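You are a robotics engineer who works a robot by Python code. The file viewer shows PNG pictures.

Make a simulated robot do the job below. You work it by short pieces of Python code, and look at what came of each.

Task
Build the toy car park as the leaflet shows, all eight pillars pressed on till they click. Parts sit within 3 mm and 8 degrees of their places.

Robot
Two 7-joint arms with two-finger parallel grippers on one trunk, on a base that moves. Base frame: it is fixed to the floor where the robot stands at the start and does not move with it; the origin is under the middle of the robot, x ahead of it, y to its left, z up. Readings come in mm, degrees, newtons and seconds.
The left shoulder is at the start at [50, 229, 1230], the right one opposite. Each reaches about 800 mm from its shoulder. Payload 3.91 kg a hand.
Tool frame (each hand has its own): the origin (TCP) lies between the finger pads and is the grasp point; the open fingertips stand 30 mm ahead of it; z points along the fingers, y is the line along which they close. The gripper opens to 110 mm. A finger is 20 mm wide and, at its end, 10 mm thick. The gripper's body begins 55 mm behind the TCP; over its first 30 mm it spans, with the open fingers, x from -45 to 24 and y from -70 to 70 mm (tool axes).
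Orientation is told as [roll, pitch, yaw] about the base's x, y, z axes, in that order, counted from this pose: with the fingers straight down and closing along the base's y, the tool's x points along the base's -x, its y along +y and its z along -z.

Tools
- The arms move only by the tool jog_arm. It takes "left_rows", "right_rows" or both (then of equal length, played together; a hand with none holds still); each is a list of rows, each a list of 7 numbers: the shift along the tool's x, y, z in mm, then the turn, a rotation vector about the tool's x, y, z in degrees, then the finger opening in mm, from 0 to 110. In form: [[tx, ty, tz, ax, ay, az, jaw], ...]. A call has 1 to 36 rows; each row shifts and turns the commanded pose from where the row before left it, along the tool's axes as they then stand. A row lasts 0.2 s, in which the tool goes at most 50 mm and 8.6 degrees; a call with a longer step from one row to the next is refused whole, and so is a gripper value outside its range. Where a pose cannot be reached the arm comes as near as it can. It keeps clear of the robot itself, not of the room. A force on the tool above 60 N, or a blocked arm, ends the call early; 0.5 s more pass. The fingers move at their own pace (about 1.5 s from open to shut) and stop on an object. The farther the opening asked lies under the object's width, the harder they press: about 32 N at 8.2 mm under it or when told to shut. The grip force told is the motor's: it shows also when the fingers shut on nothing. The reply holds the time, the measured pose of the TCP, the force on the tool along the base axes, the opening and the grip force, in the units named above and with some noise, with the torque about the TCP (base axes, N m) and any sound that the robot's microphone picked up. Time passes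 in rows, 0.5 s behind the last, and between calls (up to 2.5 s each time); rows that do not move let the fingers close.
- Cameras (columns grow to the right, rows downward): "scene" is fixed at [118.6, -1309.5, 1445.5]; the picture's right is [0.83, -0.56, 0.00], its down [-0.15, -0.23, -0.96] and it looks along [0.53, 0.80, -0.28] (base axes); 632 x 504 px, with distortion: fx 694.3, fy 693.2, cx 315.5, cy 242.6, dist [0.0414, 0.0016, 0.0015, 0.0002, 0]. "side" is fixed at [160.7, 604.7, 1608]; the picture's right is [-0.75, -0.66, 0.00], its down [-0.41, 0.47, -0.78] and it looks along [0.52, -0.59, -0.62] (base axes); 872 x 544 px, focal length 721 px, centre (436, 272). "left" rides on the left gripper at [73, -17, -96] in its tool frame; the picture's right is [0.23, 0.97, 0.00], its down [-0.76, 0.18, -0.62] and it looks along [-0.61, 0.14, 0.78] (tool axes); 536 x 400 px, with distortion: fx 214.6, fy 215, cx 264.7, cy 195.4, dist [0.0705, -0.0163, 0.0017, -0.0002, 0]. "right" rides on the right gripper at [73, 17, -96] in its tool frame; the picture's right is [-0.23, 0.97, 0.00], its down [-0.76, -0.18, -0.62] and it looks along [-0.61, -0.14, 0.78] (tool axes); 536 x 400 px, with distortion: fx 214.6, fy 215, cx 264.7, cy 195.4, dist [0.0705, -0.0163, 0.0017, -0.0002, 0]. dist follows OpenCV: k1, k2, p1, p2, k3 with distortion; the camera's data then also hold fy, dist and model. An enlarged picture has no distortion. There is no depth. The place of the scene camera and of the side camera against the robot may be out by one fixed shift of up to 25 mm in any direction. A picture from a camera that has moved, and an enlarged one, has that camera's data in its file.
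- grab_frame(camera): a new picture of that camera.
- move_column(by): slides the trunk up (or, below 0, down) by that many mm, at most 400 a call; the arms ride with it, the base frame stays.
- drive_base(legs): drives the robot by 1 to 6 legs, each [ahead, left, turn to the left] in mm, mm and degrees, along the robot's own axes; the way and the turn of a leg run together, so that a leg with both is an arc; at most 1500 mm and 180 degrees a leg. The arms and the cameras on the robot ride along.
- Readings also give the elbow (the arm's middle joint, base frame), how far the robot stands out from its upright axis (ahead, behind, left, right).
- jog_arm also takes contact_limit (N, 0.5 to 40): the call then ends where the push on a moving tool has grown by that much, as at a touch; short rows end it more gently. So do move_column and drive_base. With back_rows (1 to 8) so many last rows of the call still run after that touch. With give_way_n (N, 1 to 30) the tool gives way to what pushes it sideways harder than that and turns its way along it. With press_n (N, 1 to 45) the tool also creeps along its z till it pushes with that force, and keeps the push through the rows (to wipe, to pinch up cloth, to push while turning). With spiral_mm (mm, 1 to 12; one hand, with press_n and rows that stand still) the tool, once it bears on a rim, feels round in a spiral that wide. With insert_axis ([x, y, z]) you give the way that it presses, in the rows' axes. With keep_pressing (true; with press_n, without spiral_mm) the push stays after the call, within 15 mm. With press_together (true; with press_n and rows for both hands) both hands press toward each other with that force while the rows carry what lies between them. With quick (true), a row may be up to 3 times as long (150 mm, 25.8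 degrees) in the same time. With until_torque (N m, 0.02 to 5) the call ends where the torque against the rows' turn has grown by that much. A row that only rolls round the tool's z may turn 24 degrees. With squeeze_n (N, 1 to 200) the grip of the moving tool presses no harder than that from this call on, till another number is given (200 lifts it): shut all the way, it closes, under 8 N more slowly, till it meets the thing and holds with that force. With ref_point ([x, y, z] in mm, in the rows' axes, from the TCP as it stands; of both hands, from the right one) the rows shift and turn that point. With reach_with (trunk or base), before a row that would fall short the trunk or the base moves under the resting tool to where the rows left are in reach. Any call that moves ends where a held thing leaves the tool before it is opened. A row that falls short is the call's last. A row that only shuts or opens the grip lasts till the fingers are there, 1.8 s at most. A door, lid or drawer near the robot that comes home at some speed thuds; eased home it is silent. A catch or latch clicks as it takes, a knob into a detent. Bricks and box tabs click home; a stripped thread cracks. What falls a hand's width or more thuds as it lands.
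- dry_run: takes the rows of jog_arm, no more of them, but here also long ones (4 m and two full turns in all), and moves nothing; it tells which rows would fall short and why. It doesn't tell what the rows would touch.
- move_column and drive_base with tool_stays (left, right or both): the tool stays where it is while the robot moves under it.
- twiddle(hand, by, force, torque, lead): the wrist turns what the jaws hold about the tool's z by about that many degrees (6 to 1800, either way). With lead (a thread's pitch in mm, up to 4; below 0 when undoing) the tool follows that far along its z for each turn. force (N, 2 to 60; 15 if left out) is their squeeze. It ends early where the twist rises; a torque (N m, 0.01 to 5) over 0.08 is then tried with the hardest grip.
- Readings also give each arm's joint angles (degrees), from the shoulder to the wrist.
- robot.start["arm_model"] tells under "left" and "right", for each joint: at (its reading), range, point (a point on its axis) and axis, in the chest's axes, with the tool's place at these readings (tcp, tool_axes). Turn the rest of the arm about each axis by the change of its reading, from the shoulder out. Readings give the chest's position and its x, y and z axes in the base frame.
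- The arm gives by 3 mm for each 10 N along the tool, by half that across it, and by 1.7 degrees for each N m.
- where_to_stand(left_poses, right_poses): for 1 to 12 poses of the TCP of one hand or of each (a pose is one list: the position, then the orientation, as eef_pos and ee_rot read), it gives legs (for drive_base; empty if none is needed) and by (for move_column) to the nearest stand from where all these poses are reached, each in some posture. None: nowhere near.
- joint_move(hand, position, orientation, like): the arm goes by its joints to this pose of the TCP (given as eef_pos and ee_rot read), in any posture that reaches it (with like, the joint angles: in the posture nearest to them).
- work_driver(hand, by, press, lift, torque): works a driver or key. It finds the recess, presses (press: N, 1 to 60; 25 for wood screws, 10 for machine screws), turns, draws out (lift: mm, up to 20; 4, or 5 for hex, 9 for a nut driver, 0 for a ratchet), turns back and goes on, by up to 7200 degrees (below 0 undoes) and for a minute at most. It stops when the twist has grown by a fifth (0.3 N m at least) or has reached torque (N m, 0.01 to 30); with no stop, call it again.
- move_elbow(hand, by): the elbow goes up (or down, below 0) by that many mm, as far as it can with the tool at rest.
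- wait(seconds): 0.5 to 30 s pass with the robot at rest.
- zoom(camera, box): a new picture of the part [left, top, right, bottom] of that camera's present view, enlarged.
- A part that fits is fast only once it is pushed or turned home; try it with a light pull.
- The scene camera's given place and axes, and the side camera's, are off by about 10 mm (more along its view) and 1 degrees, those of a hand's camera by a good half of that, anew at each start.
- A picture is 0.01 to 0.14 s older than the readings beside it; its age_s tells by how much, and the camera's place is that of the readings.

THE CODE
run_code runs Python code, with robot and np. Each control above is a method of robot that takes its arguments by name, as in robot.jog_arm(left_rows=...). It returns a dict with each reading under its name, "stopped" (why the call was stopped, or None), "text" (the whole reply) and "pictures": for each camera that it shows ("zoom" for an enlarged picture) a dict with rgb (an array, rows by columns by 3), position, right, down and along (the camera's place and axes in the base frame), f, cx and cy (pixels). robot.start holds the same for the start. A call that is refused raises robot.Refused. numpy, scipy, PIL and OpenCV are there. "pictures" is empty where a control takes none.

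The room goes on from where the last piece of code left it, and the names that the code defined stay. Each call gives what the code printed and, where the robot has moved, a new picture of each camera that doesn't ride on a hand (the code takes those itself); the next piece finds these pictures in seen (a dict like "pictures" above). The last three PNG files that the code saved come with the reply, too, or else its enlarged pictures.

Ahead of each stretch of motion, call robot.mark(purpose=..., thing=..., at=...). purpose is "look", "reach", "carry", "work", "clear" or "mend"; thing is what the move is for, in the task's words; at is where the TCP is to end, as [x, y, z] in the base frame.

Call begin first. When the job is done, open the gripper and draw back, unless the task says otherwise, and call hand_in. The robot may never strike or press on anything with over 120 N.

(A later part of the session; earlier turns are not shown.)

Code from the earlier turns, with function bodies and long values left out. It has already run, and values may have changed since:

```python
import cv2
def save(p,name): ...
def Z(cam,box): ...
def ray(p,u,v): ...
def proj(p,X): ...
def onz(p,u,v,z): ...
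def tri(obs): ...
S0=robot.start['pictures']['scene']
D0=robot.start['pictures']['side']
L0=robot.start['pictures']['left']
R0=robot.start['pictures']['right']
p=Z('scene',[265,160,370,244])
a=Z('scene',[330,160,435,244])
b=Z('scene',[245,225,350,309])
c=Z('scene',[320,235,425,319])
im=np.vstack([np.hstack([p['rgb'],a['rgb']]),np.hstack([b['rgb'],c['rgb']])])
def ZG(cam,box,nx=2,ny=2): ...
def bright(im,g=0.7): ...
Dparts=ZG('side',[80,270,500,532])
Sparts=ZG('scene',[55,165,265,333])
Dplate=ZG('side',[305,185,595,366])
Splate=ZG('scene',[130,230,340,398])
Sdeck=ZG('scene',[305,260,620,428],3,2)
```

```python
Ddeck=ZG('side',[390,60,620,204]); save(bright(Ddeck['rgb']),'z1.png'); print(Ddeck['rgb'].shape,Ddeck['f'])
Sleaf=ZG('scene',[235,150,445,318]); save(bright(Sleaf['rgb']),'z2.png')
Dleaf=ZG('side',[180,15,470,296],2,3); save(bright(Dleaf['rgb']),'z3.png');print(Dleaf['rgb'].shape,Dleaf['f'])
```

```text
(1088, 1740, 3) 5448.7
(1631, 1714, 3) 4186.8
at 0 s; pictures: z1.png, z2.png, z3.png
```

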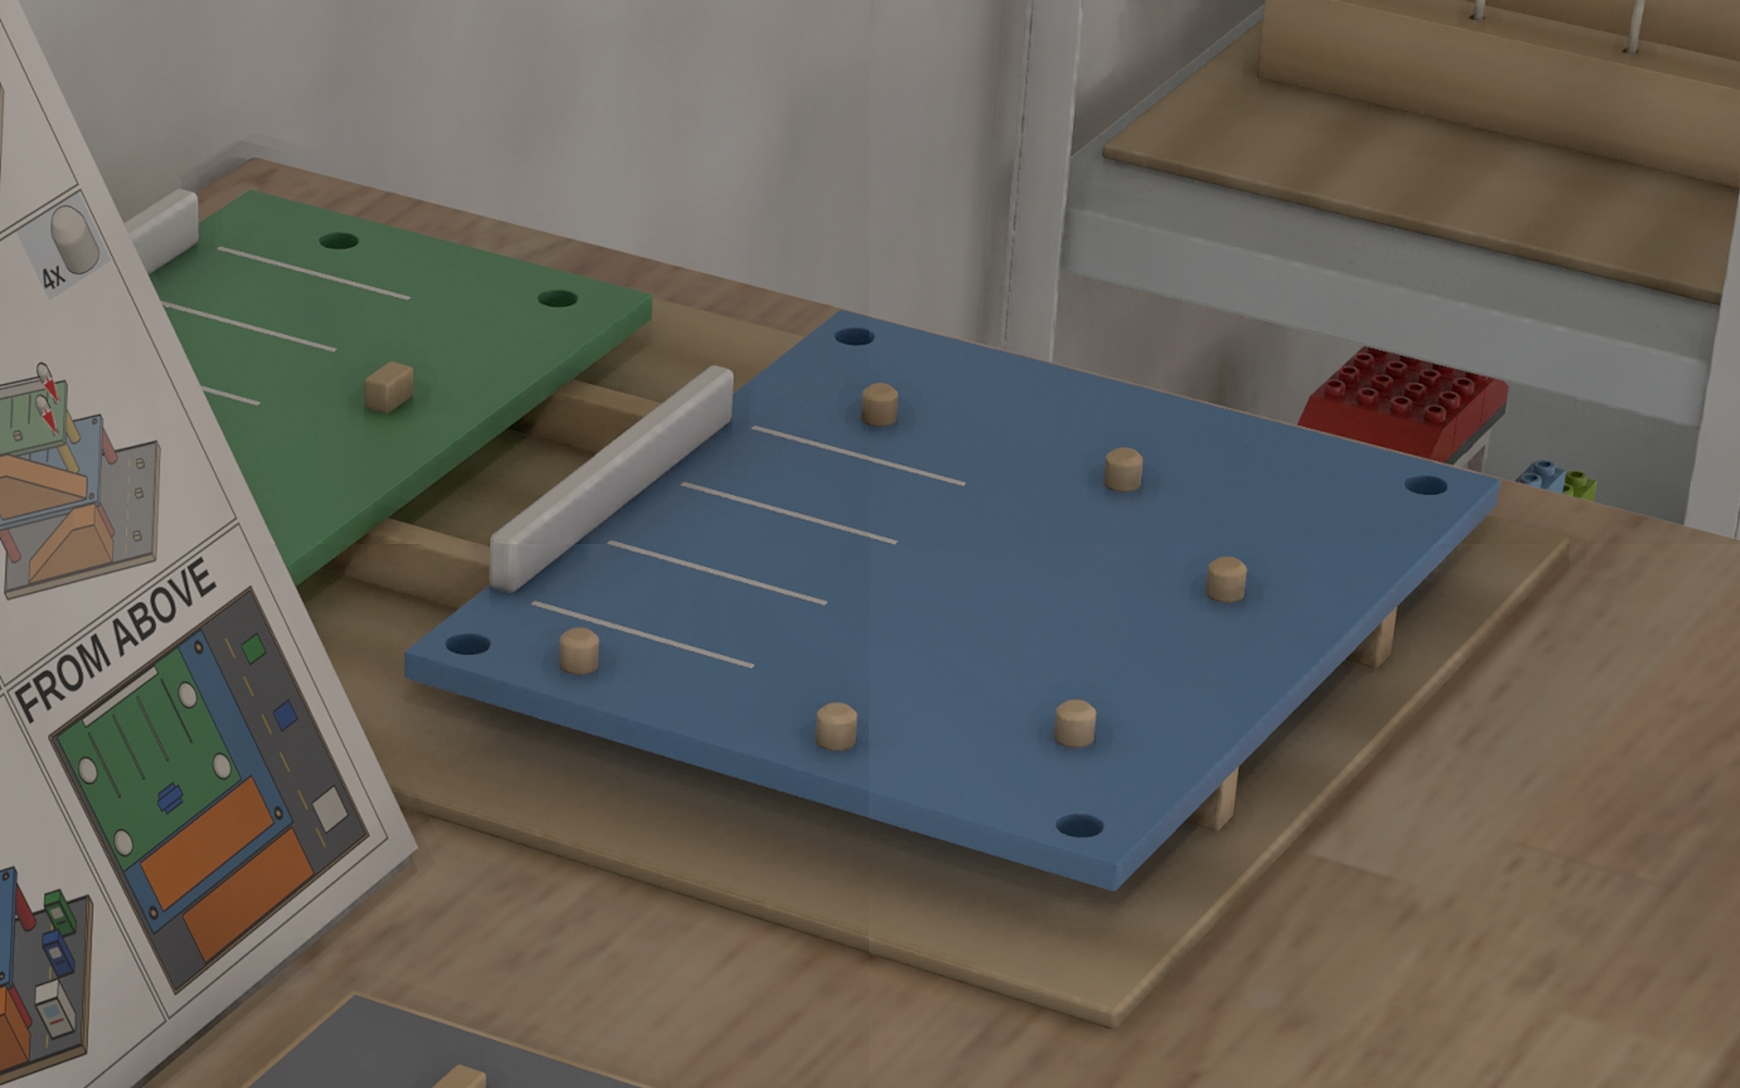

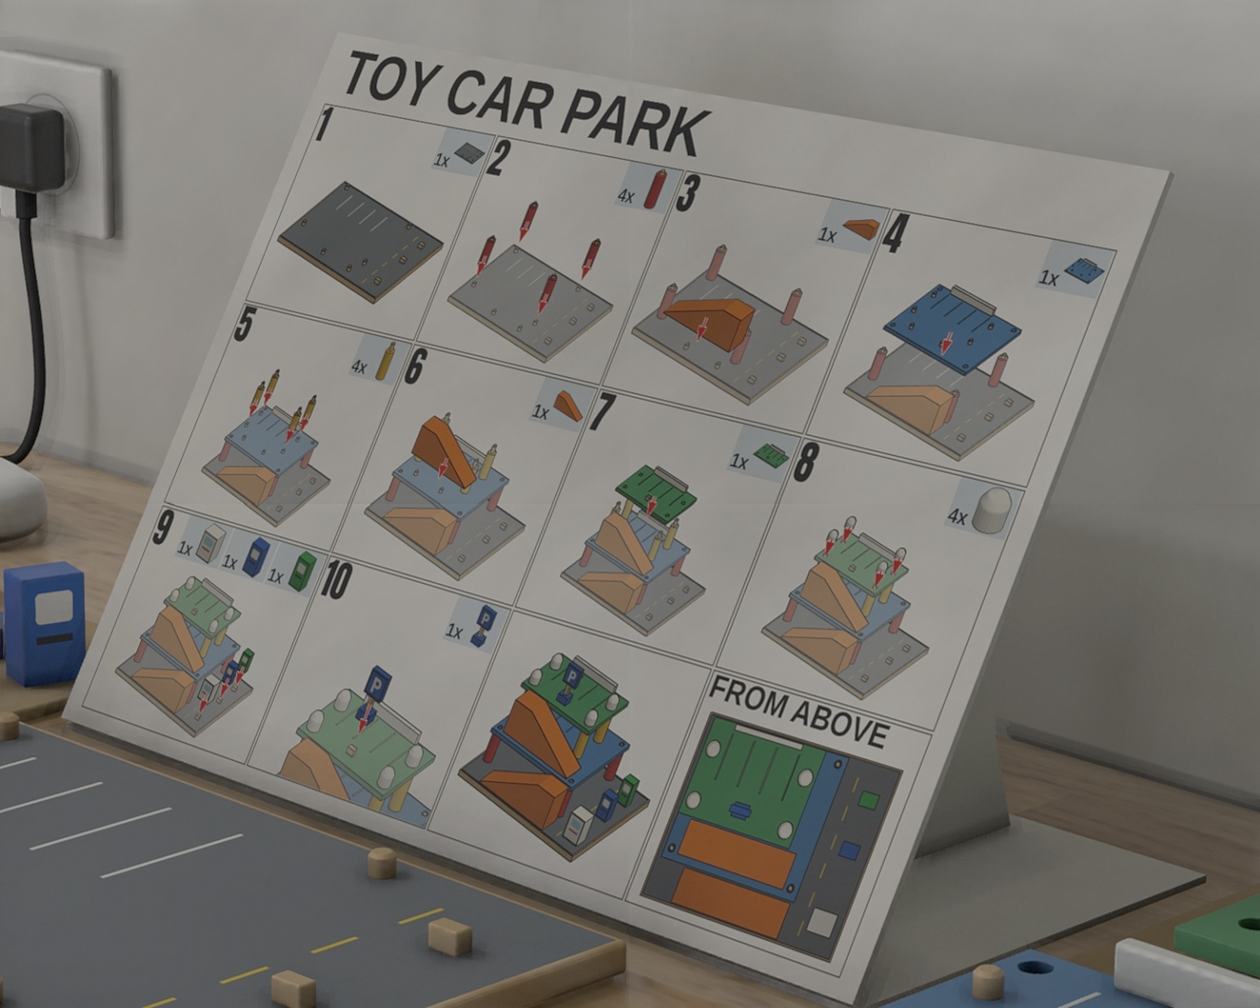

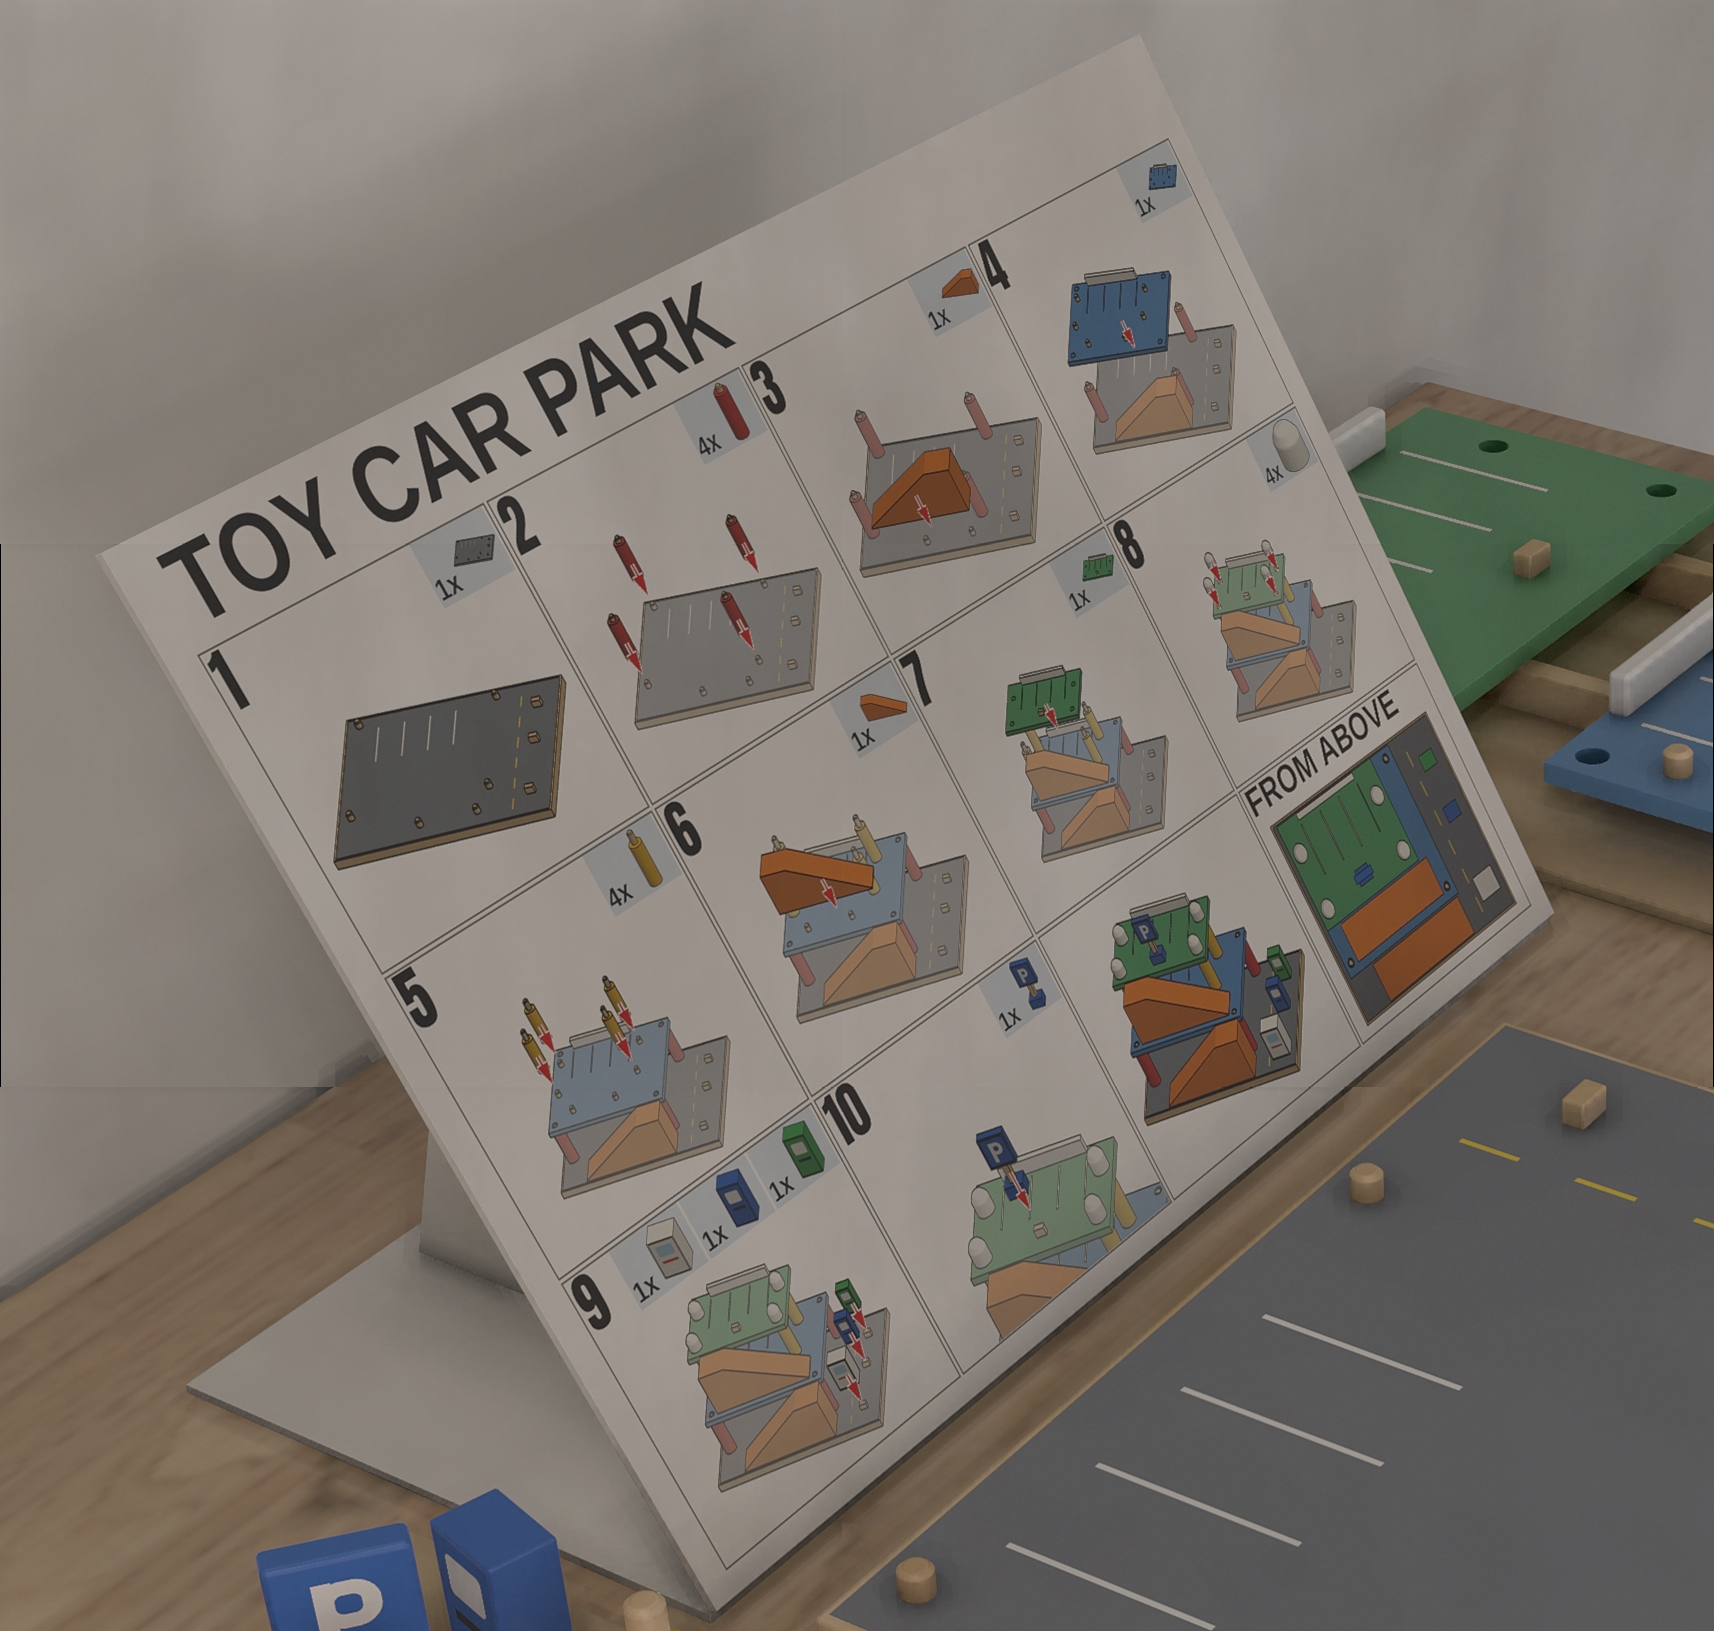

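```python
W,H=2400,1800
src=np.float32([[325,104],[1117,250],[839,977],[83,707]]); dst=np.float32([[0,0],[W,0],[W,H],[0,H]])
a=cv2.warpPerspective(Sleaf['rgb'],cv2.getPerspectiveTransform(src,dst),(W,H),flags=cv2.INTER_CUBIC)
src=np.float32([[198,656],[1168,139],[1531,906],[726,1568]])
b=cv2.warpPerspective(Dleaf['rgb'],cv2.getPerspectiveTransform(src,dst),(W,H),flags=cv2.INTER_CUBIC)
save(bright(np.vstack([a[1200:,:],b[1200:,:]]),0.55),'z1.png')
# correspondences: name: (scene pic,u,v),(side pic,u,v)
C={
'p_farL':((Splate,635,238),(Dplate,181,602)),
'p_nearL':((Splate,249,340),(Dplate,778,849)),
'p_r1':((Splate,316,447),(Dplate,1162,658)),
'p_r2':((Splate,475,520),(Dplate,1323,467)),
'p_nearR':((Splate,616,499),(Dplate,1199,383)),
'p_farR':((Splate,1011,373),(Dplate,648,192)),
'k1':((Splate,678,581),(Dplate,1409,285)),
'k2':((Splate,922,498),(Dplate,1087,179)),
'k3':((Splate,1079,445),(Dplate,874,109)),
'w1a':((Splate,525,316),(Dplate,490,664)),'w1b':((Splate,664,278),(Dplate,276,578)),
'w2a':((Splate,591,342),(Dplate,580,577)),'w2b':((Splate,731,303),(Dplate,368,495)),
'w3a':((Splate,659,369),(Dplate,665,494)),'w3b':((Splate,800,328),(Dplate,457,416)),
'w4a':((Splate,730,397),(Dplate,746,415)),'w4b':((Splate,871,355),(Dplate,541,341)),
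'ya':((Splate,554,602),(Dplate,1446,396)),'yb':((Splate,1072,429),(Dplate,745,159)),
'bh_nearL':((Sdeck,240,456),(Ddeck,1079,825)),'bh_nearR':((Sdeck,838,699),(Ddeck,1426,485)),
'bh_farL':((Sdeck,616,308),(Ddeck,468,644)),'bh_farR':((Sdeck,1204,509),(Ddeck,854,336)),
'bs_farL':((Sdeck,569,311),(Ddeck,579,637)),'bs_nearL':((Sdeck,413,371),(Ddeck,837,712)),
'bs_r1':((Sdeck,383,447),(Ddeck,1076,709)),'bs_r2':((Sdeck,627,543),(Ddeck,1227,566)),
'bs_nearR':((Sdeck,864,539),(Ddeck,1124,456)),'bs_farR':((Sdeck,1017,465),(Ddeck,880,391)),
'gh_nearR':((Sdeck,1286,407),(Ddeck,557,298)),'gh_farR':((Sdeck,1410,345),(Ddeck,339,241)),
'gk':((Sdeck,1064,301),(Ddeck,389,374)),
'red1':((Sparts,395,594),(Dparts,1555,341)),
'red2':((Sparts,187,493),(Dparts,1200,724)),
'red3':((Sparts,900,415),(Dparts,691,172)),
'red4':((Sparts,1002,386),(Dparts,535,125)),
'yel1':((Sparts,334,542),(Dparts,1480,405)),
'yel2':((Sparts,288,457),(Dparts,1113,613)),
'yel3':((Sparts,918,429),(Dparts,866,89)),
'yel4':((Sparts,980,340),(Dparts,384,155)),
'rA_1':((Sparts,405,515),(Dparts,1260,448)),'rA_2':((Sparts,361,486),(Dparts,1135,543)),
'rB_1':((Sparts,583,391),(Dparts,601,501)),'rB_2':((Sparts,521,372),(Dparts,472,615)),
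'lf1':((Sleaf,325,104),(Dleaf,198,656)),'lf2':((Sleaf,1117,250),(Dleaf,1168,139)),'lf3':((Sleaf,839,977),(Dleaf,1531,906)),'lf4':((Sleaf,83,707),(Dleaf,726,1568)),
}
for k,v in C.items():
    print(k,*tri(v))
```

```text
p_farL [822.4  83.  929.7] [2.5, 2.5]
p_nearL [650.5  54.3 930.9] [1.8, 1.8]
p_r1 [627.  -59.2 930.5] [2.5, 2.5]
p_r2 [ 643.5 -148.   929.9] [3.0, 3.0]
p_nearR [ 690.  -156.7  929.4] [3.3, 3.3]
p_farR [ 861.7 -128.   928.8] [3.9, 3.9]
k1 [ 674.  -229.7  929.9] [3.3, 3.3]
k2 [ 772.7 -213.5  929.6] [3.9, 3.9]
k3 [ 841.8 -202.1  929.3] [4.2, 4.2]
w1a [755.   43.4 922.2] [2.6, 2.6]
w1b [819.6  54.5 921.6] [2.7, 2.7]
w2a [762.4   3.8 922. ] [2.8, 2.8]
w2b [827.2  15.  921.3] [2.9, 2.9]
w3a [769.7 -35.6 921.8] [3.0, 3.0]
w3b [834.5 -24.7 921.2] [3.2, 3.2]
w4a [777.2 -75.1 921.5] [3.2, 3.2]
w4b [841.8 -64.1 920.8] [3.3, 3.3]
ya [ 643.4 -204.4  921.3] [3.1, 3.1]
yb [ 861.3 -168.1  920.2] [4.1, 4.1]
bh_nearL [ 797.5 -382.7  935.5] [4.9, 4.9]
bh_nearR [ 835.1 -596.5  934.3] [6.1, 6.1]
bh_farL [ 969.3 -355.1  935. ] [5.1, 5.1]
bh_farR [1007.3 -568.5  934.1] [6.1, 6.1]
bs_farL [ 940.6 -364.7  943.5] [5.3, 5.3]
bs_nearL [ 867.5 -376.7  943.9] [5.4, 5.4]
bs_r1 [ 824.  -417.3  943.9] [5.5, 5.5]
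bs_r2 [ 840.  -507.1  943.2] [6.0, 6.0]
bs_nearR [ 896.9 -542.1  943. ] [6.2, 6.2]
bs_farR [ 969.9 -530.1  943. ] [6.2, 6.2]
gh_nearR [1086.  -531.5  934.2] [6.0, 6.0]
gh_farR [1158.9 -519.4  934. ] [5.9, 5.9]
gk [1077.2 -447.8  943.4] [5.9, 5.9]
red1 [563.6 115.1 982.6] [1.6, 1.6]
red2 [539.5 284.  983.9] [0.2, 0.2]
red3 [818.9 236.6 981.6] [2.5, 2.5]
red4 [875.5 255.7 981.3] [2.5, 2.5]
yel1 [556.  157.  992.9] [1.3, 1.3]
yel2 [577.6 278.4 993.4] [0.8, 0.8]
yel3 [800.3 179.9 991.1] [3.0, 3.0]
yel4 [887.8 300.8 990.5] [2.2, 2.2]
rA_1 [597.8 204.3 984.1] [1.7, 1.7]
rA_2 [597.4 252.7 984.4] [0.9, 0.9]
rB_1 [721.2 339.8 984.1] [1.7, 1.7]
rB_2 [712.1 387.3 984. ] [0.8, 0.8]
lf1 [ 999.   128.2 1146.6] [4.4, 4.4]
lf2 [1070.  -270.2 1145.5] [6.4, 6.4]
lf3 [ 940.1 -290.2  917.1] [4.9, 4.9]
lf4 [869.4 107.5 919.1] [2.3, 2.3]
at 0 s; pictures: none, as the robot has not moved
```

```python
np.set_printoptions(precision=3)
print(robot.start['arm_model'])
np.set_printoptions(precision=1)
DfR=Z('side',[730,90,872,178]); DfL=Z('side',[620,270,765,360])
save(bright(np.hstack([DfR['rgb'],DfL['rgb']]),0.55),'z1.png')
Lz=ZG('left',[110,105,400,321]); save(bright(Lz['rgb']),'z2.png')
Rz=ZG('right',[150,90,536,378]); save(bright(Rz['rgb']),'z3.png')
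print(Lz['rgb'].shape,Lz['f'],Rz['f'])
```

```text
{'left': {'at': [120.55, 50.4, -91.87, 127.82, 118.72, -95.0, 78.5], 'range': [[-66.0, 170.0], [-23.0, 147.0], [-147.0, 147.0], [2.0, 144.0], [-164.0, 164.0], [-115.0, 115.0], [-172.0, 172.0]], 'point': [[50.0, 164.6, 0.0], [50.0, 229.0, 0.0], [101.1, 300.7, 30.1], [233.8, 455.1, 107.7], [270.0, 365.8, 125.8], [310.9, 166.8, 143.8], [310.9, 166.7, 88.8]], 'axis': [[0.0, -1.0, 0.0], [-0.5083, 0.0, 0.8612], [-0.5489, -0.7705, -0.324], [0.4863, 0.0208, -0.8735], [-0.2003, 0.9757, -0.0882], [-0.9796, -0.2011, 0.0], [-0.0002, 0.001, 1.0]], 'slides': [False, False, False, False, False, False, False], 'tcp': [310.9, 166.6, -46.2], 'tool_axes': [[-1.0, -0.0017, -0.0002], [-0.0017, 1.0, -0.001], [0.0002, -0.001, -1.0]]}, 'right': {'at': [102.6, 31.47, -63.34, 112.79, -65.14, 115.16, -90.46], 'range': [[-66.0, 170.0], [-23.0, 147.0], [-147.0, 147.0], [2.0, 144.0], [-164.0, 164.0], [-115.0, 115.0], [-172.0, 172.0]], 'point': [[50.0, -164.6, 0.0], [50.0, -229.0, 0.0], [127.4, -277.6, 17.3], [315.2, -375.6, 68.5], [334.0, -292.5, 116.9], [335.4, -107.9, 203.7], [335.5, -107.8, 148.7]], 'axis': [[0.0, -1.0, 0.0], [0.2182, 0.0, -0.9759], [0.8323, -0.5221, 0.1861], [-0.4236, -0.3827, 0.821], [0.0072, 0.9049, 0.4255], [-1.0, 0.008, -0.0001], [0.0001, 0.0003, -1.0]], 'slides': [False, False, False, False, False, False, False], 'tcp': [335.5, -107.8, 13.7], 'tool_axes': [[-1.0, 0.0, -0.0001], [0.0, 1.0, 0.0003], [0.0001, 0.0003, -1.0]]}}
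(789, 1061, 3) 794.0 597.3
at 0 s; pictures: z1.png, z2.png, z3.png
```

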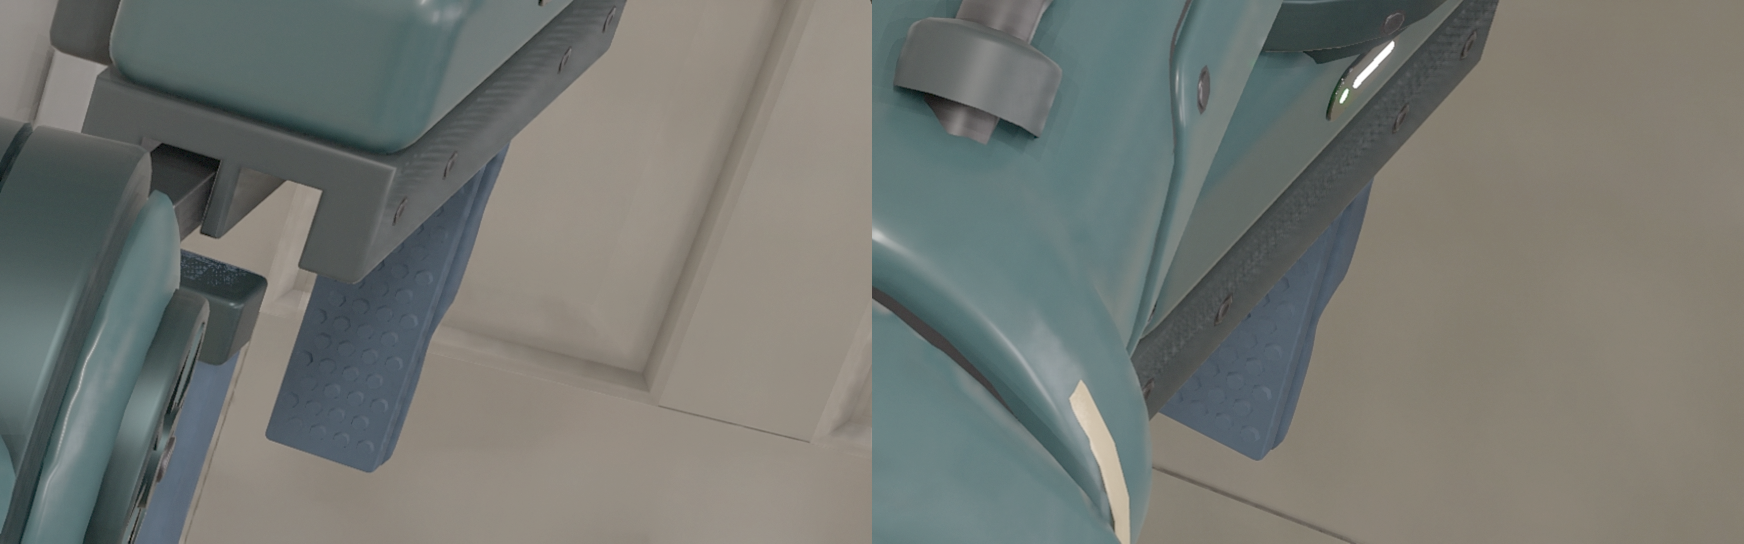

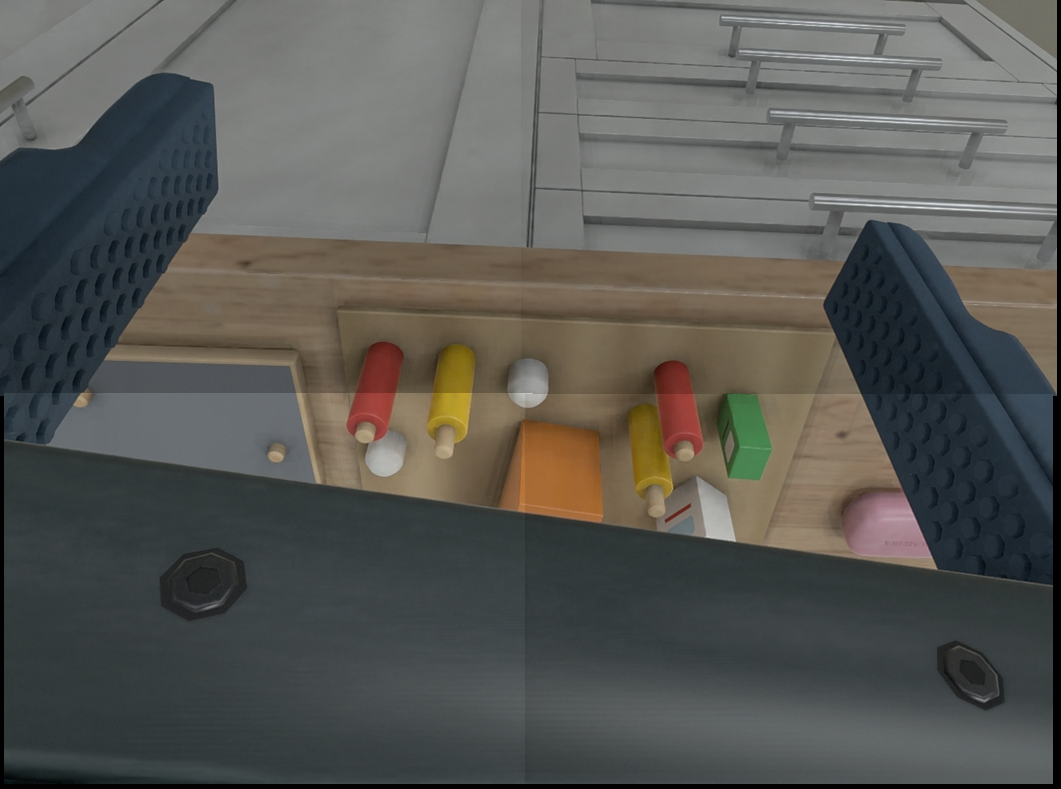

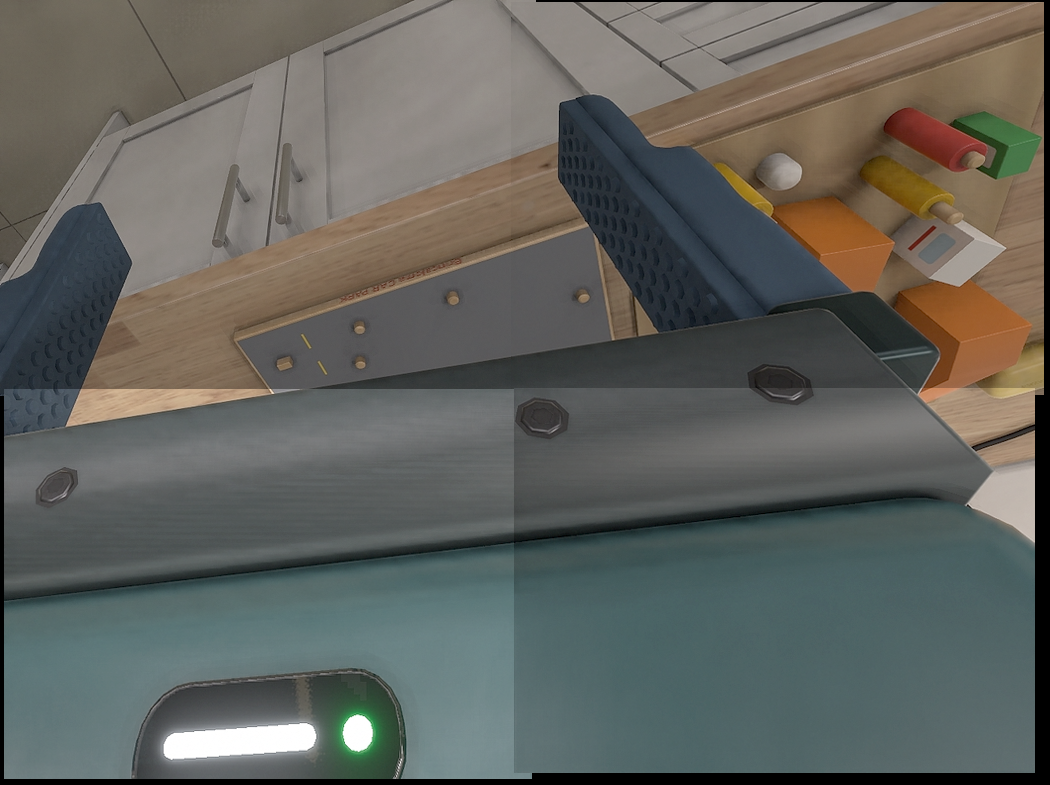

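```python
from scipy.spatial.transform import Rotation as Rot
from scipy.optimize import least_squares
RB=np.diag([-1.,1,-1])
def Rof(rpy): return Rot.from_euler('xyz',rpy,degrees=True).as_matrix()@RB
def rpyof(R): return Rot.from_matrix(R@RB.T).as_euler('xyz',degrees=True)
def pose(r,h): return np.array(r[h+'_eef_pos'],float),Rof(r[h+'_ee_rot'])
g=robot.grab_frame(camera='left'); print(g.keys()); print(g['text'])
z=robot.zoom(camera='left',box=[100,100,200,175]); print(z.keys())
for i in range(4):
    g=robot.grab_frame(camera='left'); print(g['pictures']['left']['position'],g['pictures']['left']['along']*1000, g.get('left_eef_pos'),g.get('left_ee_rot'))
st=robot.start
for h,pic in (('left',Lz),('right',Rz)):
    P,R=pose(st,h)
    pts=[P+R@np.array([x,y,30]) for y in (-55,55) for x in (10,-10)]
    print(h,proj(pic,pts))
    print(proj(DfR if h=='right' else DfL,pts))
    c=st['pictures'][h]; print(R.T@(c['position']-P), 1000*R.T@c['right'],1000*R.T@c['down'],1000*R.T@c['along'])
```

```text
dict_keys(['stopped', 'text', 'taken', 'pictures'])
taken
dict_keys(['stopped', 'text', '5.36 times; it has an f, cx and cy of its own', 'pictures'])
[ 238.6  149.5 1279.2] [ 606.8  142.1 -782. ] None None
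[ 238.6  149.5 1279.2] [ 606.8  142.1 -782. ] None None
[ 238.6  149.5 1279.2] [ 606.8  142.1 -782. ] None None
[ 238.6  149.5 1279.2] [ 606.8  142.1 -782. ] None None
left [[246.5  98.2]
 [248.1 203.2]
 [863.8 228.8]
 [817.9 313.3]]
[[ 386.8  476.1]
 [ 263.8  414.4]
 [  10.1  912.9]
 [-119.7  836.8]]
[ 71.6 -16.5 -95.7] [227.3 973.9  -3. ] [-762.6  176.1 -622.6] [-605.7  143.8  782.6]
right [[ 96.8 221.2]
 [130.4 283.2]
 [554.5 125. ]
 [553.3 201.7]]
[[367.9 460.8]
 [255.6 423.5]
 [114.4 717.7]
 [ -4.4 673.4]]
[ 74.6  16.  -96.1] [-227.3  973.8    0.2] [-761.8 -177.8 -622.9] [-606.6 -141.8  782.3]
at 0 s; pictures: 055_zoom.png
```

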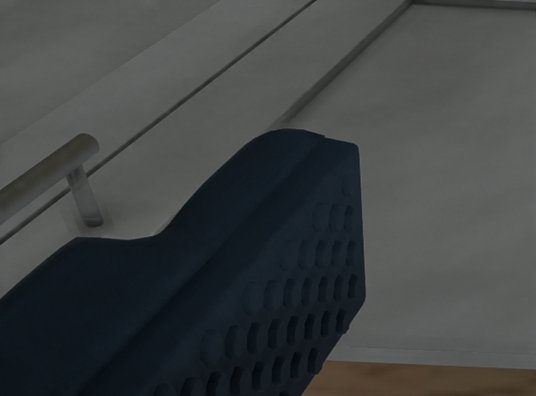

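```python
for nm,uv in dict(frontR=(402,462),backR=(612,336),frontL=(0,246),frontM=(200,352)).items():
    print(nm,onz(S0,*uv,910))
def wts(**k):
    try:
        r=robot.where_to_stand(**k); print(r['text'])
    except Exception as e: print('ERR',e)
wts(left_poses=[[888,301,985,0,0,10]])
wts(left_poses=[[888,301,985,0,0,10],[540,284,985,0,0,10],[862,-128,985,0,0,10],[690,-157,985,0,0,10]])
wts(left_poses=[[888,301,985,0,-30,10],[540,284,985,0,-30,10],[862,-128,985,0,-30,10],[690,-157,985,0,-30,10]])
wts(right_poses=[[1000,-450,965,0,0,100]])
wts(right_poses=[[1185,-430,965,0,0,100]])
wts(right_poses=[[1185,-430,965,0,-45,10]])
wts(right_poses=[[1050,-450,935,0,-60,10]])
```

```text
frontR [ 661.8 -702.4  910. ]
backR [1260.4 -606.2  910. ]
frontL [419.  680.2 910. ]
frontM [ 582.4 -242.3  910. ]
legs: [[225.0, 75.0, 0.0], [0.0, 0.0, -60.0]]
by: 0.0
legs: [[225.0, 0.0, 0.0], [0.0, 0.0, -60.0]]
by: 0.0
legs: [[225.0, -150.0, 0.0], [0.0, 0.0, -30.0]]
by: 0.0
legs: [[300.0, -300.0, 0.0], [0.0, 0.0, 60.0]]
by: 0.0
legs: None
by: None
legs: [[300.0, -375.0, 0.0], [0.0, 0.0, 60.0]]
by: -100.0
legs: [[300.0, -300.0, 0.0], [0.0, 0.0, 15.0]]
by: -100.0
at 0 s; pictures: scene, side
```

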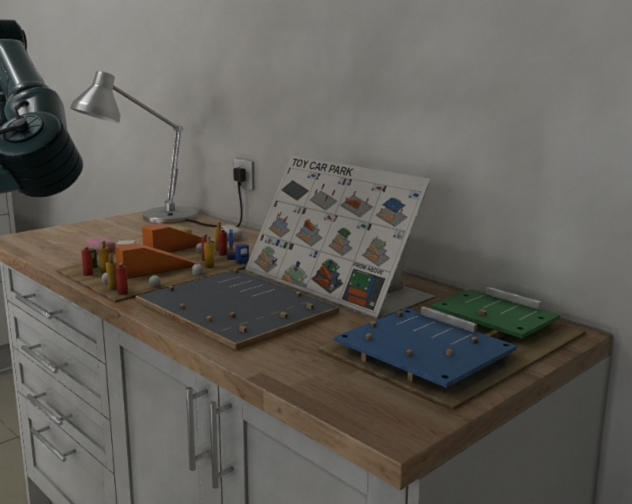

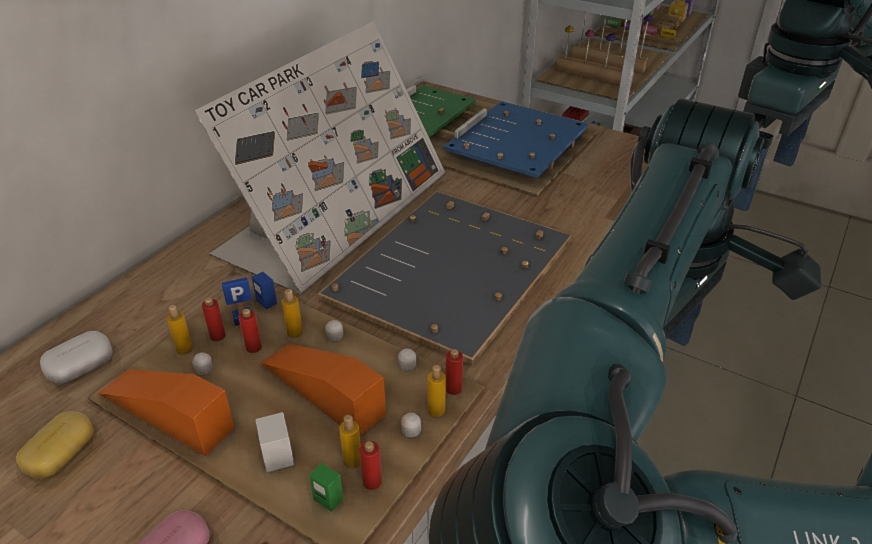

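```python
MOUNT={'left':(np.array([73,-17,-96.]),np.array([[.2273,.9738,0],[-.7618,.1778,-.6229],[-.6066,.1418,.7823]]).T),
       'right':(np.array([73,17,-96.]),np.array([[-.2273,.9738,0],[-.7618,-.1778,-.6229],[-.6066,-.1418,.7823]]).T)}
for k,(t,M) in MOUNT.items():
    U_,_,V_=np.linalg.svd(M); MOUNT[k]=(t,U_@V_)
def orth(M):
    U_,_,V_=np.linalg.svd(M); return U_@V_
def camR(p): return orth(np.array([p['right'],p['down'],p['along']]).T)
def nrm(p,u,v):
    fx=p['f']; fy=p.get('fy',fx)
    if p.get('dist') is not None:
        K=np.array([[fx,0,p['cx']],[0,fy,p['cy']],[0,0,1]])
        return cv2.undistortPoints(np.array([[[u,v]]],float),K,np.array(p['dist'],float))[0,0]
    return np.array([(u-p['cx'])/fx,(v-p['cy'])/fy])
FIX={'scene':(S0['position'].copy(),camR(S0)),'side':(D0['position'].copy(),camR(D0))}
# shots: name -> (hand, P, R, width)
SH={'L0':('left',np.array([310.9,166.3,1183.5]),Rof([-0.1,-0.03,0.1]),109.9),'R0':('right',np.array([335.4,-108.0,1243.9]),Rof([0,0,0]),109.9)}
OBS=[]  # (cam, shot or None, pointname, xy normalised, sigma normalised)
def ob(cam,shot,p,name,u,v,s=1.5): OBS.append((cam,shot,name,nrm(p,u,v),s/p['f']))
for k,(a,b) in C.items():
    s=2.5 if k[:3] in('red','yel') or k[0]=='k' else 1.5
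    ob('scene',None,a[0],k,a[1],a[2],s); ob('side',None,b[0],k,b[1],b[2],s)
for n,u,v in [('red1',365,434),('yel1',444,451),('red2',684,452),('yel2',656,510),('p_nearL',276,454)]: ob('left','L0',Lz,n,u,v,1.5)
for n,u,v in [('k1',283,364),('p_r2',359,329),('p_nearR',360,363),('p_r1',453,299),('p_nearL',583,297),('red2',976,160),('yel2',956,217),('rA_1',834,260),('rA_2',893,242),('rB_1',958,344),('rB_2',1030,325)]: ob('right','R0',Rz,n,u,v,1.5)
# finger corners: ('F',shot,sx,sy)
for sx,sy,u,v in [(1,-1,214,84),(-1,-1,218,190),(1,1,866,220),(-1,1,823,303)]: ob('left','L0',Lz,('F','L0',sx,sy),u,v,2)
for sx,sy,u,v in [(1,-1,102,203),(-1,-1,132,262),(1,1,559,103),(-1,1,559,181)]: ob('right','R0',Rz,('F','R0',sx,sy),u,v,2)
ob('side',None,DfR,('F','R0',1,-1),374,473,2); ob('side',None,DfR,('F','R0',-1,-1),264,437,2); ob('side',None,DfL,('F','L0',1,-1),391,461,2)
LEVEL=[['w1a','w1b','w2a','w2b','w3a','w3b','w4a','w4b','ya','yb'],['p_farL','p_nearL','p_r1','p_r2','p_nearR','p_farR'],['bh_nearL','bh_nearR','bh_farL','bh_farR','gh_nearR','gh_farR'],['bs_farL','bs_nearL','bs_r1','bs_r2','bs_nearR','bs_farR'],['red1','red2','red3','red4'],['yel1','yel2','yel3','yel4'],['rA_1','rA_2','rB_1','rB_2']]
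PT={k:tri(v)[0] for k,v in C.items()}
CAL={c:np.zeros(6) for c in ('scene','side','left','right')}; CAL['fing']=np.array([10,0,30.]); DSH={}
def rv(x): return Rot.from_rotvec(np.radians(x)).as_matrix()
def shotpose(s,DS=None):
    h,P,R,w=SH[s]; d=(DSH if DS is None else DS).get(s,np.zeros(6)); return P+d[:3],rv(d[3:])@R
def campose(cam,PR=None,cal=None):
    c=(CAL if cal is None else cal)[cam]
    if cam in FIX: t,M=FIX[cam]; return t+c[:3],M@rv(c[3:])
    P,R=PR; t,M=MOUNT[cam]; return P+R@(t+c[:3]),R@M@rv(c[3:])
def BA(verbose=True,thr=2.5):
    names=sorted({o[2] for o in OBS if isinstance(o[2],str)}); shots=list(SH); cams=['scene','side','left','right']
    def unpack(x):
        cal={c:x[6*i:6*i+6] for i,c in enumerate(cams)}; cal['fing']=x[24:27]; k=27
        DS={s:x[k+6*i:k+6*i+6] for i,s in enumerate(shots)}; k+=6*len(shots)
        return cal,DS,{n:x[k+3*i:k+3*i+3] for i,n in enumerate(names)}
    def res(x):
        cal,DS,P_=unpack(x); SP={s:shotpose(s,DS) for s in shots}; CP={}; out=[]
        for cam,s,n,xy,sg in OBS:
            if (cam,s) not in CP: CP[cam,s]=campose(cam,SP.get(s),cal)
            t,M=CP[cam,s]
            if isinstance(n,str): X=P_[n]
            else:
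                P,R=SP[n[1]]; f=cal['fing']; X=P+R@np.array([n[2]*f[0],n[3]*(SH[n[1]][3]/2+f[1]),f[2]])
            q=(X-t)@M; out.append((q[:2]/q[2]-xy)/sg)
        for g in LEVEL:
            zz=np.array([P_[n][2] for n in g if n in P_]); out.append((zz-zz.mean())/0.2)
        out+= [(cal['scene'][:3]+cal['side'][:3])/2/16,(cal['scene'][:3]-cal['side'][:3])/12,cal['scene'][3:]/0.7,cal['side'][3:]/0.7]
        for c in ('left','right'): out+=[cal[c][:3]/4,cal[c][3:]/0.45]
        out.append((cal['fing']-[10,0,30])/[0.5,0.3,0.3])
        for s in shots: out+=[DS[s][:3]/0.4,DS[s][3:]/0.08]
        return np.concatenate(out)
    x0=np.concatenate([CAL[c] for c in cams]+[CAL['fing']]+[DSH.get(s,np.zeros(6)) for s in shots]+[PT[n] for n in names])
    sol=least_squares(res,x0,loss='soft_l1',f_scale=2.0,max_nfev=25)
    cal,DS,P_=unpack(sol.x); CAL.update(cal); DSH.update(DS); PT.update(P_)
    r=res(sol.x)[:2*len(OBS)].reshape(-1,2)
    cov=np.linalg.pinv(sol.jac.T@sol.jac); sd=unpack(np.sqrt(np.diag(cov)))
    if verbose:
        print('rms',np.sqrt((r**2).mean()).round(2))
        with np.printoptions(precision=2):
            for c in CAL: print(c,CAL[c],'+-',sd[0][c])
        for o,e in zip(OBS,r):
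            if np.abs(e).max()>thr: print('  out',o[:3],e)
    return sd
import time; t0=time.time(); sd=BA(); print(time.time()-t0)
for k in C: print(k,PT[k],sd[2][k])
```

```text
rms 0.67
scene [ -2.81  21.28 -16.65   0.41   0.29  -0.2 ] +- [3.29 5.93 3.   0.07 0.14 0.06]
side [-4.29 13.45  6.34  0.15 -0.08 -0.13] +- [1.89 1.94 1.99 0.08 0.13 0.09]
left [-4.95  3.55  5.62 -0.41  0.04  0.36] +- [0.52 0.68 0.87 0.18 0.22 0.15]
right [-1.12 -2.3  -2.6  -0.45 -0.12 -0.04] +- [0.58 0.61 0.93 0.15 0.18 0.13]
fing [ 9.62  0.2  29.99] +- [0.14 0.29 0.3 ]
  out ('right', 'R0', 'rA_1') [-8.3 -3.6]
4.611036062240601
p_farL [824.7  91.4 929.7] [2.6 1.5 1.8]
p_nearL [652.8  60.6 929.8] [1.8 1.3 1.8]
p_r1 [628.5 -53.8 929.8] [1.7 1.4 1.8]
p_r2 [ 644.5 -142.7  929.8] [1.8 1.6 1.8]
p_nearR [ 690.8 -150.7  929.8] [2.  1.7 1.8]
p_farR [ 862.6 -119.8  929.8] [2.7 1.8 1.8]
k1 [ 674.4 -224.1  930.6] [2.  1.9 1.9]
k2 [ 773.1 -206.3  930.7] [2.4 2.  1.9]
k3 [ 842.2 -194.1  930.6] [2.7 2.  1.9]
w1a [757.2  50.8 921.7] [2.3 1.4 1.8]
w1b [821.8  62.7 921.6] [2.5 1.5 1.8]
w2a [764.3  11.1 921.7] [2.3 1.5 1.8]
w2b [829.1  23.1 921.6] [2.6 1.5 1.8]
w3a [771.4 -28.4 921.7] [2.3 1.5 1.8]
w3b [836.1 -16.6 921.6] [2.6 1.6 1.8]
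w4a [778.6 -67.9 921.7] [2.3 1.6 1.8]
w4b [843.2 -56.  921.6] [2.6 1.7 1.8]
ya [ 644.  -199.1  921.7] [1.8 1.8 1.8]
yb [ 861.9 -159.9  921.6] [2.7 1.9 1.8]
bh_nearL [ 796.7 -374.8  937.5] [2.6 2.3 1.9]
bh_nearR [ 832.9 -586.7  937.5] [3.  3.  1.9]
bh_farL [ 968.7 -345.3  937.5] [3.3 2.4 1.9]
bh_farR [1005.4 -557.3  937.5] [3.7 3.1 1.9]
bs_farL [ 939.9 -355.2  946. ] [3.2 2.4 1.8]
bs_nearL [ 866.7 -367.9  946. ] [2.9 2.4 1.8]
bs_r1 [ 822.9 -408.9  946. ] [2.7 2.5 1.8]
bs_r2 [ 838.3 -497.9  946. ] [2.9 2.8 1.9]
bs_nearR [ 895. -532.  946.] [3.2 2.9 1.9]
bs_farR [ 968.2 -519.5  946. ] [3.5 2.9 1.9]
gh_nearR [1084.5 -520.   937.5] [4.  3.1 1.9]
gh_farR [1157.5 -507.5  937.5] [4.4 3.1 1.9]
gk [1076.1 -436.7  946.5] [3.9 2.8 1.9]
red1 [566.2 120.4 980.1] [1.5 1.3 1.7]
red2 [542.7 290.7 980.1] [1.5 1.3 1.7]
red3 [822.4 245.8 980.2] [2.7 1.7 1.7]
red4 [879.2 265.5 980.2] [3.  1.8 1.7]
yel1 [558.9 162.6 990. ] [1.5 1.2 1.6]
yel2 [580.9 285.7 990. ] [1.6 1.3 1.6]
yel3 [803.3 188.6 990. ] [2.6 1.6 1.6]
yel4 [891.6 311.1 990. ] [3.  1.8 1.6]
rA_1 [600.9 211.4 981.5] [1.7 1.3 1.7]
rA_2 [600.9 259.7 981.4] [1.7 1.3 1.7]
rB_1 [725.5 349.1 981.5] [2.3 1.6 1.7]
rB_2 [716.6 397.2 981.4] [2.3 1.7 1.7]
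lf1 [1001.3  138.9 1147.3] [3.2 1.7 1.3]
lf2 [1069.8 -258.9 1147.4] [3.5 2.4 1.4]
lf3 [ 939.9 -280.9  919.2] [3.2 2.2 1.9]
lf4 [872.1 116.3 919.1] [2.8 1.5 1.9]
at 0 s; pictures: none, as the robot has not moved
```

```python
def picpose(cam,p):
    if cam in FIX: return campose(cam)
    if 'PR' in p: return campose(cam,p['PR'])
    t,M=MOUNT[cam]; R=camR(p)@M.T; P=p['position']-R@t
    return campose(cam,(P,R))
def ray2(cam,p,u,v):
    t,M=picpose(cam,p); xy=nrm(p,u,v); d=M@np.array([xy[0],xy[1],1]); return t,d/np.linalg.norm(d)
def onz2(cam,p,u,v,z):
    o,d=ray2(cam,p,u,v); return o+d*(z-o[2])/d[2]
def proj2(cam,p,X):
    t,M=picpose(cam,p); q=dict(p); q.update(position=t,right=M[:,0],down=M[:,1],along=M[:,2]); return proj(q,X)
def tri2(obs):
    A=np.zeros((3,3));b=np.zeros(3);rs=[]
    for c,p,u,v in obs:
        o,d=ray2(c,p,u,v); M=np.eye(3)-np.outer(d,d); A+=M;b+=M@o; rs.append((o,M))
    X=np.linalg.solve(A,b); return X,[round(float(np.linalg.norm(M@(X-o))),1) for o,M in rs]
def T(sp,su,sv,dp,du,dv): return tri2([('scene',sp,su,sv),('side',dp,du,dv)])
print('mat corner',T(Sparts,363,812,Dparts,1676,485))
print('plate nearL top',T(Splate,40,396,Dplate,1008,1043),'bot',T(Splate,40,428,Dplate,1008,1080))
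print('plate nearR top',T(Splate,637,680,Dplate,1605,302)); print('plate farR',T(Splate,1253,462,Dplate,792,39))
print('blue top nearL',T(Sdeck,175,460,Ddeck,1116,865),'bot',T(Sdeck,175,483,Ddeck,1115,891))
print('blue nearR',T(Sdeck,846,737,Ddeck,1499,480),'farR',T(Sdeck,1268,513,Ddeck,838,310),'farL',onz2('side',Ddeck,406,655,937.5))
print('green nearR',T(Sdeck,1297,441,Ddeck,652,294),'farR',T(Sdeck,1525,326,Ddeck,250,191),'nearL',onz2('scene',Sdeck,756,267,937.5),'farL',onz2('scene',Sdeck,995,173,937.5))
print('green holes L',onz2('scene',Sdeck,836,264,937.5),onz2('scene',Sdeck,966,212,937.5))
print('rail top R near',T(Sdeck,1018,389,Ddeck,733,372),'L near',T(Sdeck,697,284,Ddeck,510,544),'Lfar',onz2('side',Ddeck,491,540,953.5))
print('rail bot R near',T(Sdeck,1017,435,Ddeck,733,416),'L near',T(Sdeck,696,328,Ddeck,509,592))
print('batten bot',T(Sdeck,340,603,Ddeck,1217,830))
print('cap1',T(Sparts,597,668,Dparts,1358,347),'cap2',T(Sparts,853,599,Dparts,1055,226),'cap3',T(Sparts,312,650,Dparts,1374,615),'cap4',T(Sparts,872,473,Dparts,507,363))
print('rampA tip',onz2('side',Dparts,749,387,914),onz2('side',Dparts,866,309,914),'knee',onz2('side',Dparts,1015,456,981.5),onz2('side',Dparts,1141,364,981.5),'bot',onz2('side',Dparts,1269,604,913))
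print('rampB tip',onz2('side',Dparts,76,512,914),onz2('side',Dparts,203,414,914),'knee',onz2('side',Dparts,345,546,981.5),onz2('side',Dparts,477,434,981.5),'bot',onz2('side',Dparts,520,772,913),onz2('side',Dparts,641,656,913))
print('booth',T(Sparts,481,454,Dparts,843,592),T(Sparts,379,455,Dparts,867,697),[onz2('side',Dparts,*q,913) for q in [(778,839),(888,810)]])
print('bluem',T(Sparts,1162,481,Dparts,760,6),T(Sparts,1098,488,Dparts,803,42),T(Sparts,1081,479,Dparts,756,63))
print('sign',T(Sparts,1053,388,Dparts,697,32))
```

```text
mat corner (array([539.7,  90.8, 912.1]), [0.0, 0.0])
plate nearL top (array([577.3,  67.6, 921.4]), [0.4, 0.4]) bot (array([576.7,  67.5, 909.7]), [0.7, 0.7])
plate nearR top (array([ 637.3, -265.6,  921.3]), [0.7, 0.7])
plate farR (array([ 896.2, -219. ,  920.9]), [0.4, 0.4])
blue top nearL (array([ 779.4, -366. ,  937. ]), [0.0, 0.0]) bot (array([ 779.2, -366.3,  929.8]), [0.1, 0.1])
blue nearR (array([ 820. , -603. ,  937.2]), [0.1, 0.1]) farR (array([1019.7, -568.5,  936.9]), [0.3, 0.3]) farL [ 976.9 -330.3  937.5]
green nearR (array([1065.5, -540. ,  937.9]), [0.0, 0.0]) farR (array([1201.7, -517. ,  937.2]), [0.1, 0.1]) nearL [1032.  -342.8  937.5] farL [1167.2 -320.1  937.5]
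green holes L [1056.2 -355.3  937.5] [1129.3 -343.1  937.5]
rail top R near (array([ 997.8, -490.9,  952.8]), [0.3, 0.3]) L near (array([ 977.9, -372.5,  952.5]), [0.0, 0.0]) Lfar [ 981.8 -369.5  953.5]
rail bot R near (array([ 997.8, -492.1,  938.8]), [0.1, 0.1]) L near (array([ 978.1, -373. ,  938. ]), [0.4, 0.4])
batten bot (array([ 791.4, -430.8,  913.8]), [0.2, 0.2])
cap1 (array([641.6, 128.9, 935.4]), [1.0, 1.0]) cap2 (array([756.8, 154.8, 935.6]), [0.9, 0.9]) cap3 (array([560.8, 206.9, 936.1]), [0.2, 0.2]) cap4 (array([839. , 314.4, 935.9]), [1.1, 1.1])
rampA tip [791.2 259.1 914. ] [791.3 210.4 914. ] knee [650.7 260.1 981.5] [650.7 210.5 981.5] bot [601.  210.9 913. ]
rampB tip [904.1 431.8 914. ] [913.  383.5 914. ] knee [764.3 406.5 981.5] [773.5 357.7 981.5] bot [717.4 397.2 913. ] [726.4 348.9 913. ]
booth (array([664.8, 316.8, 967.6]), [4.9, 4.9]) (array([629.5, 336.7, 968.4]), [4.3, 4.3]) [array([644. , 362.6, 913. ]), array([628.6, 335.8, 913. ])]
bluem (array([899.2, 162.9, 959.6]), [0.6, 0.6]) (array([871.2, 165.9, 960.2]), [0.7, 0.7]) (array([873.5, 184.2, 959.9]), [0.0, 0.0])
sign (array([871.1, 206.2, 991.4]), [3.0, 3.0])
at 0 s; pictures: none, as the robot has not moved
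```

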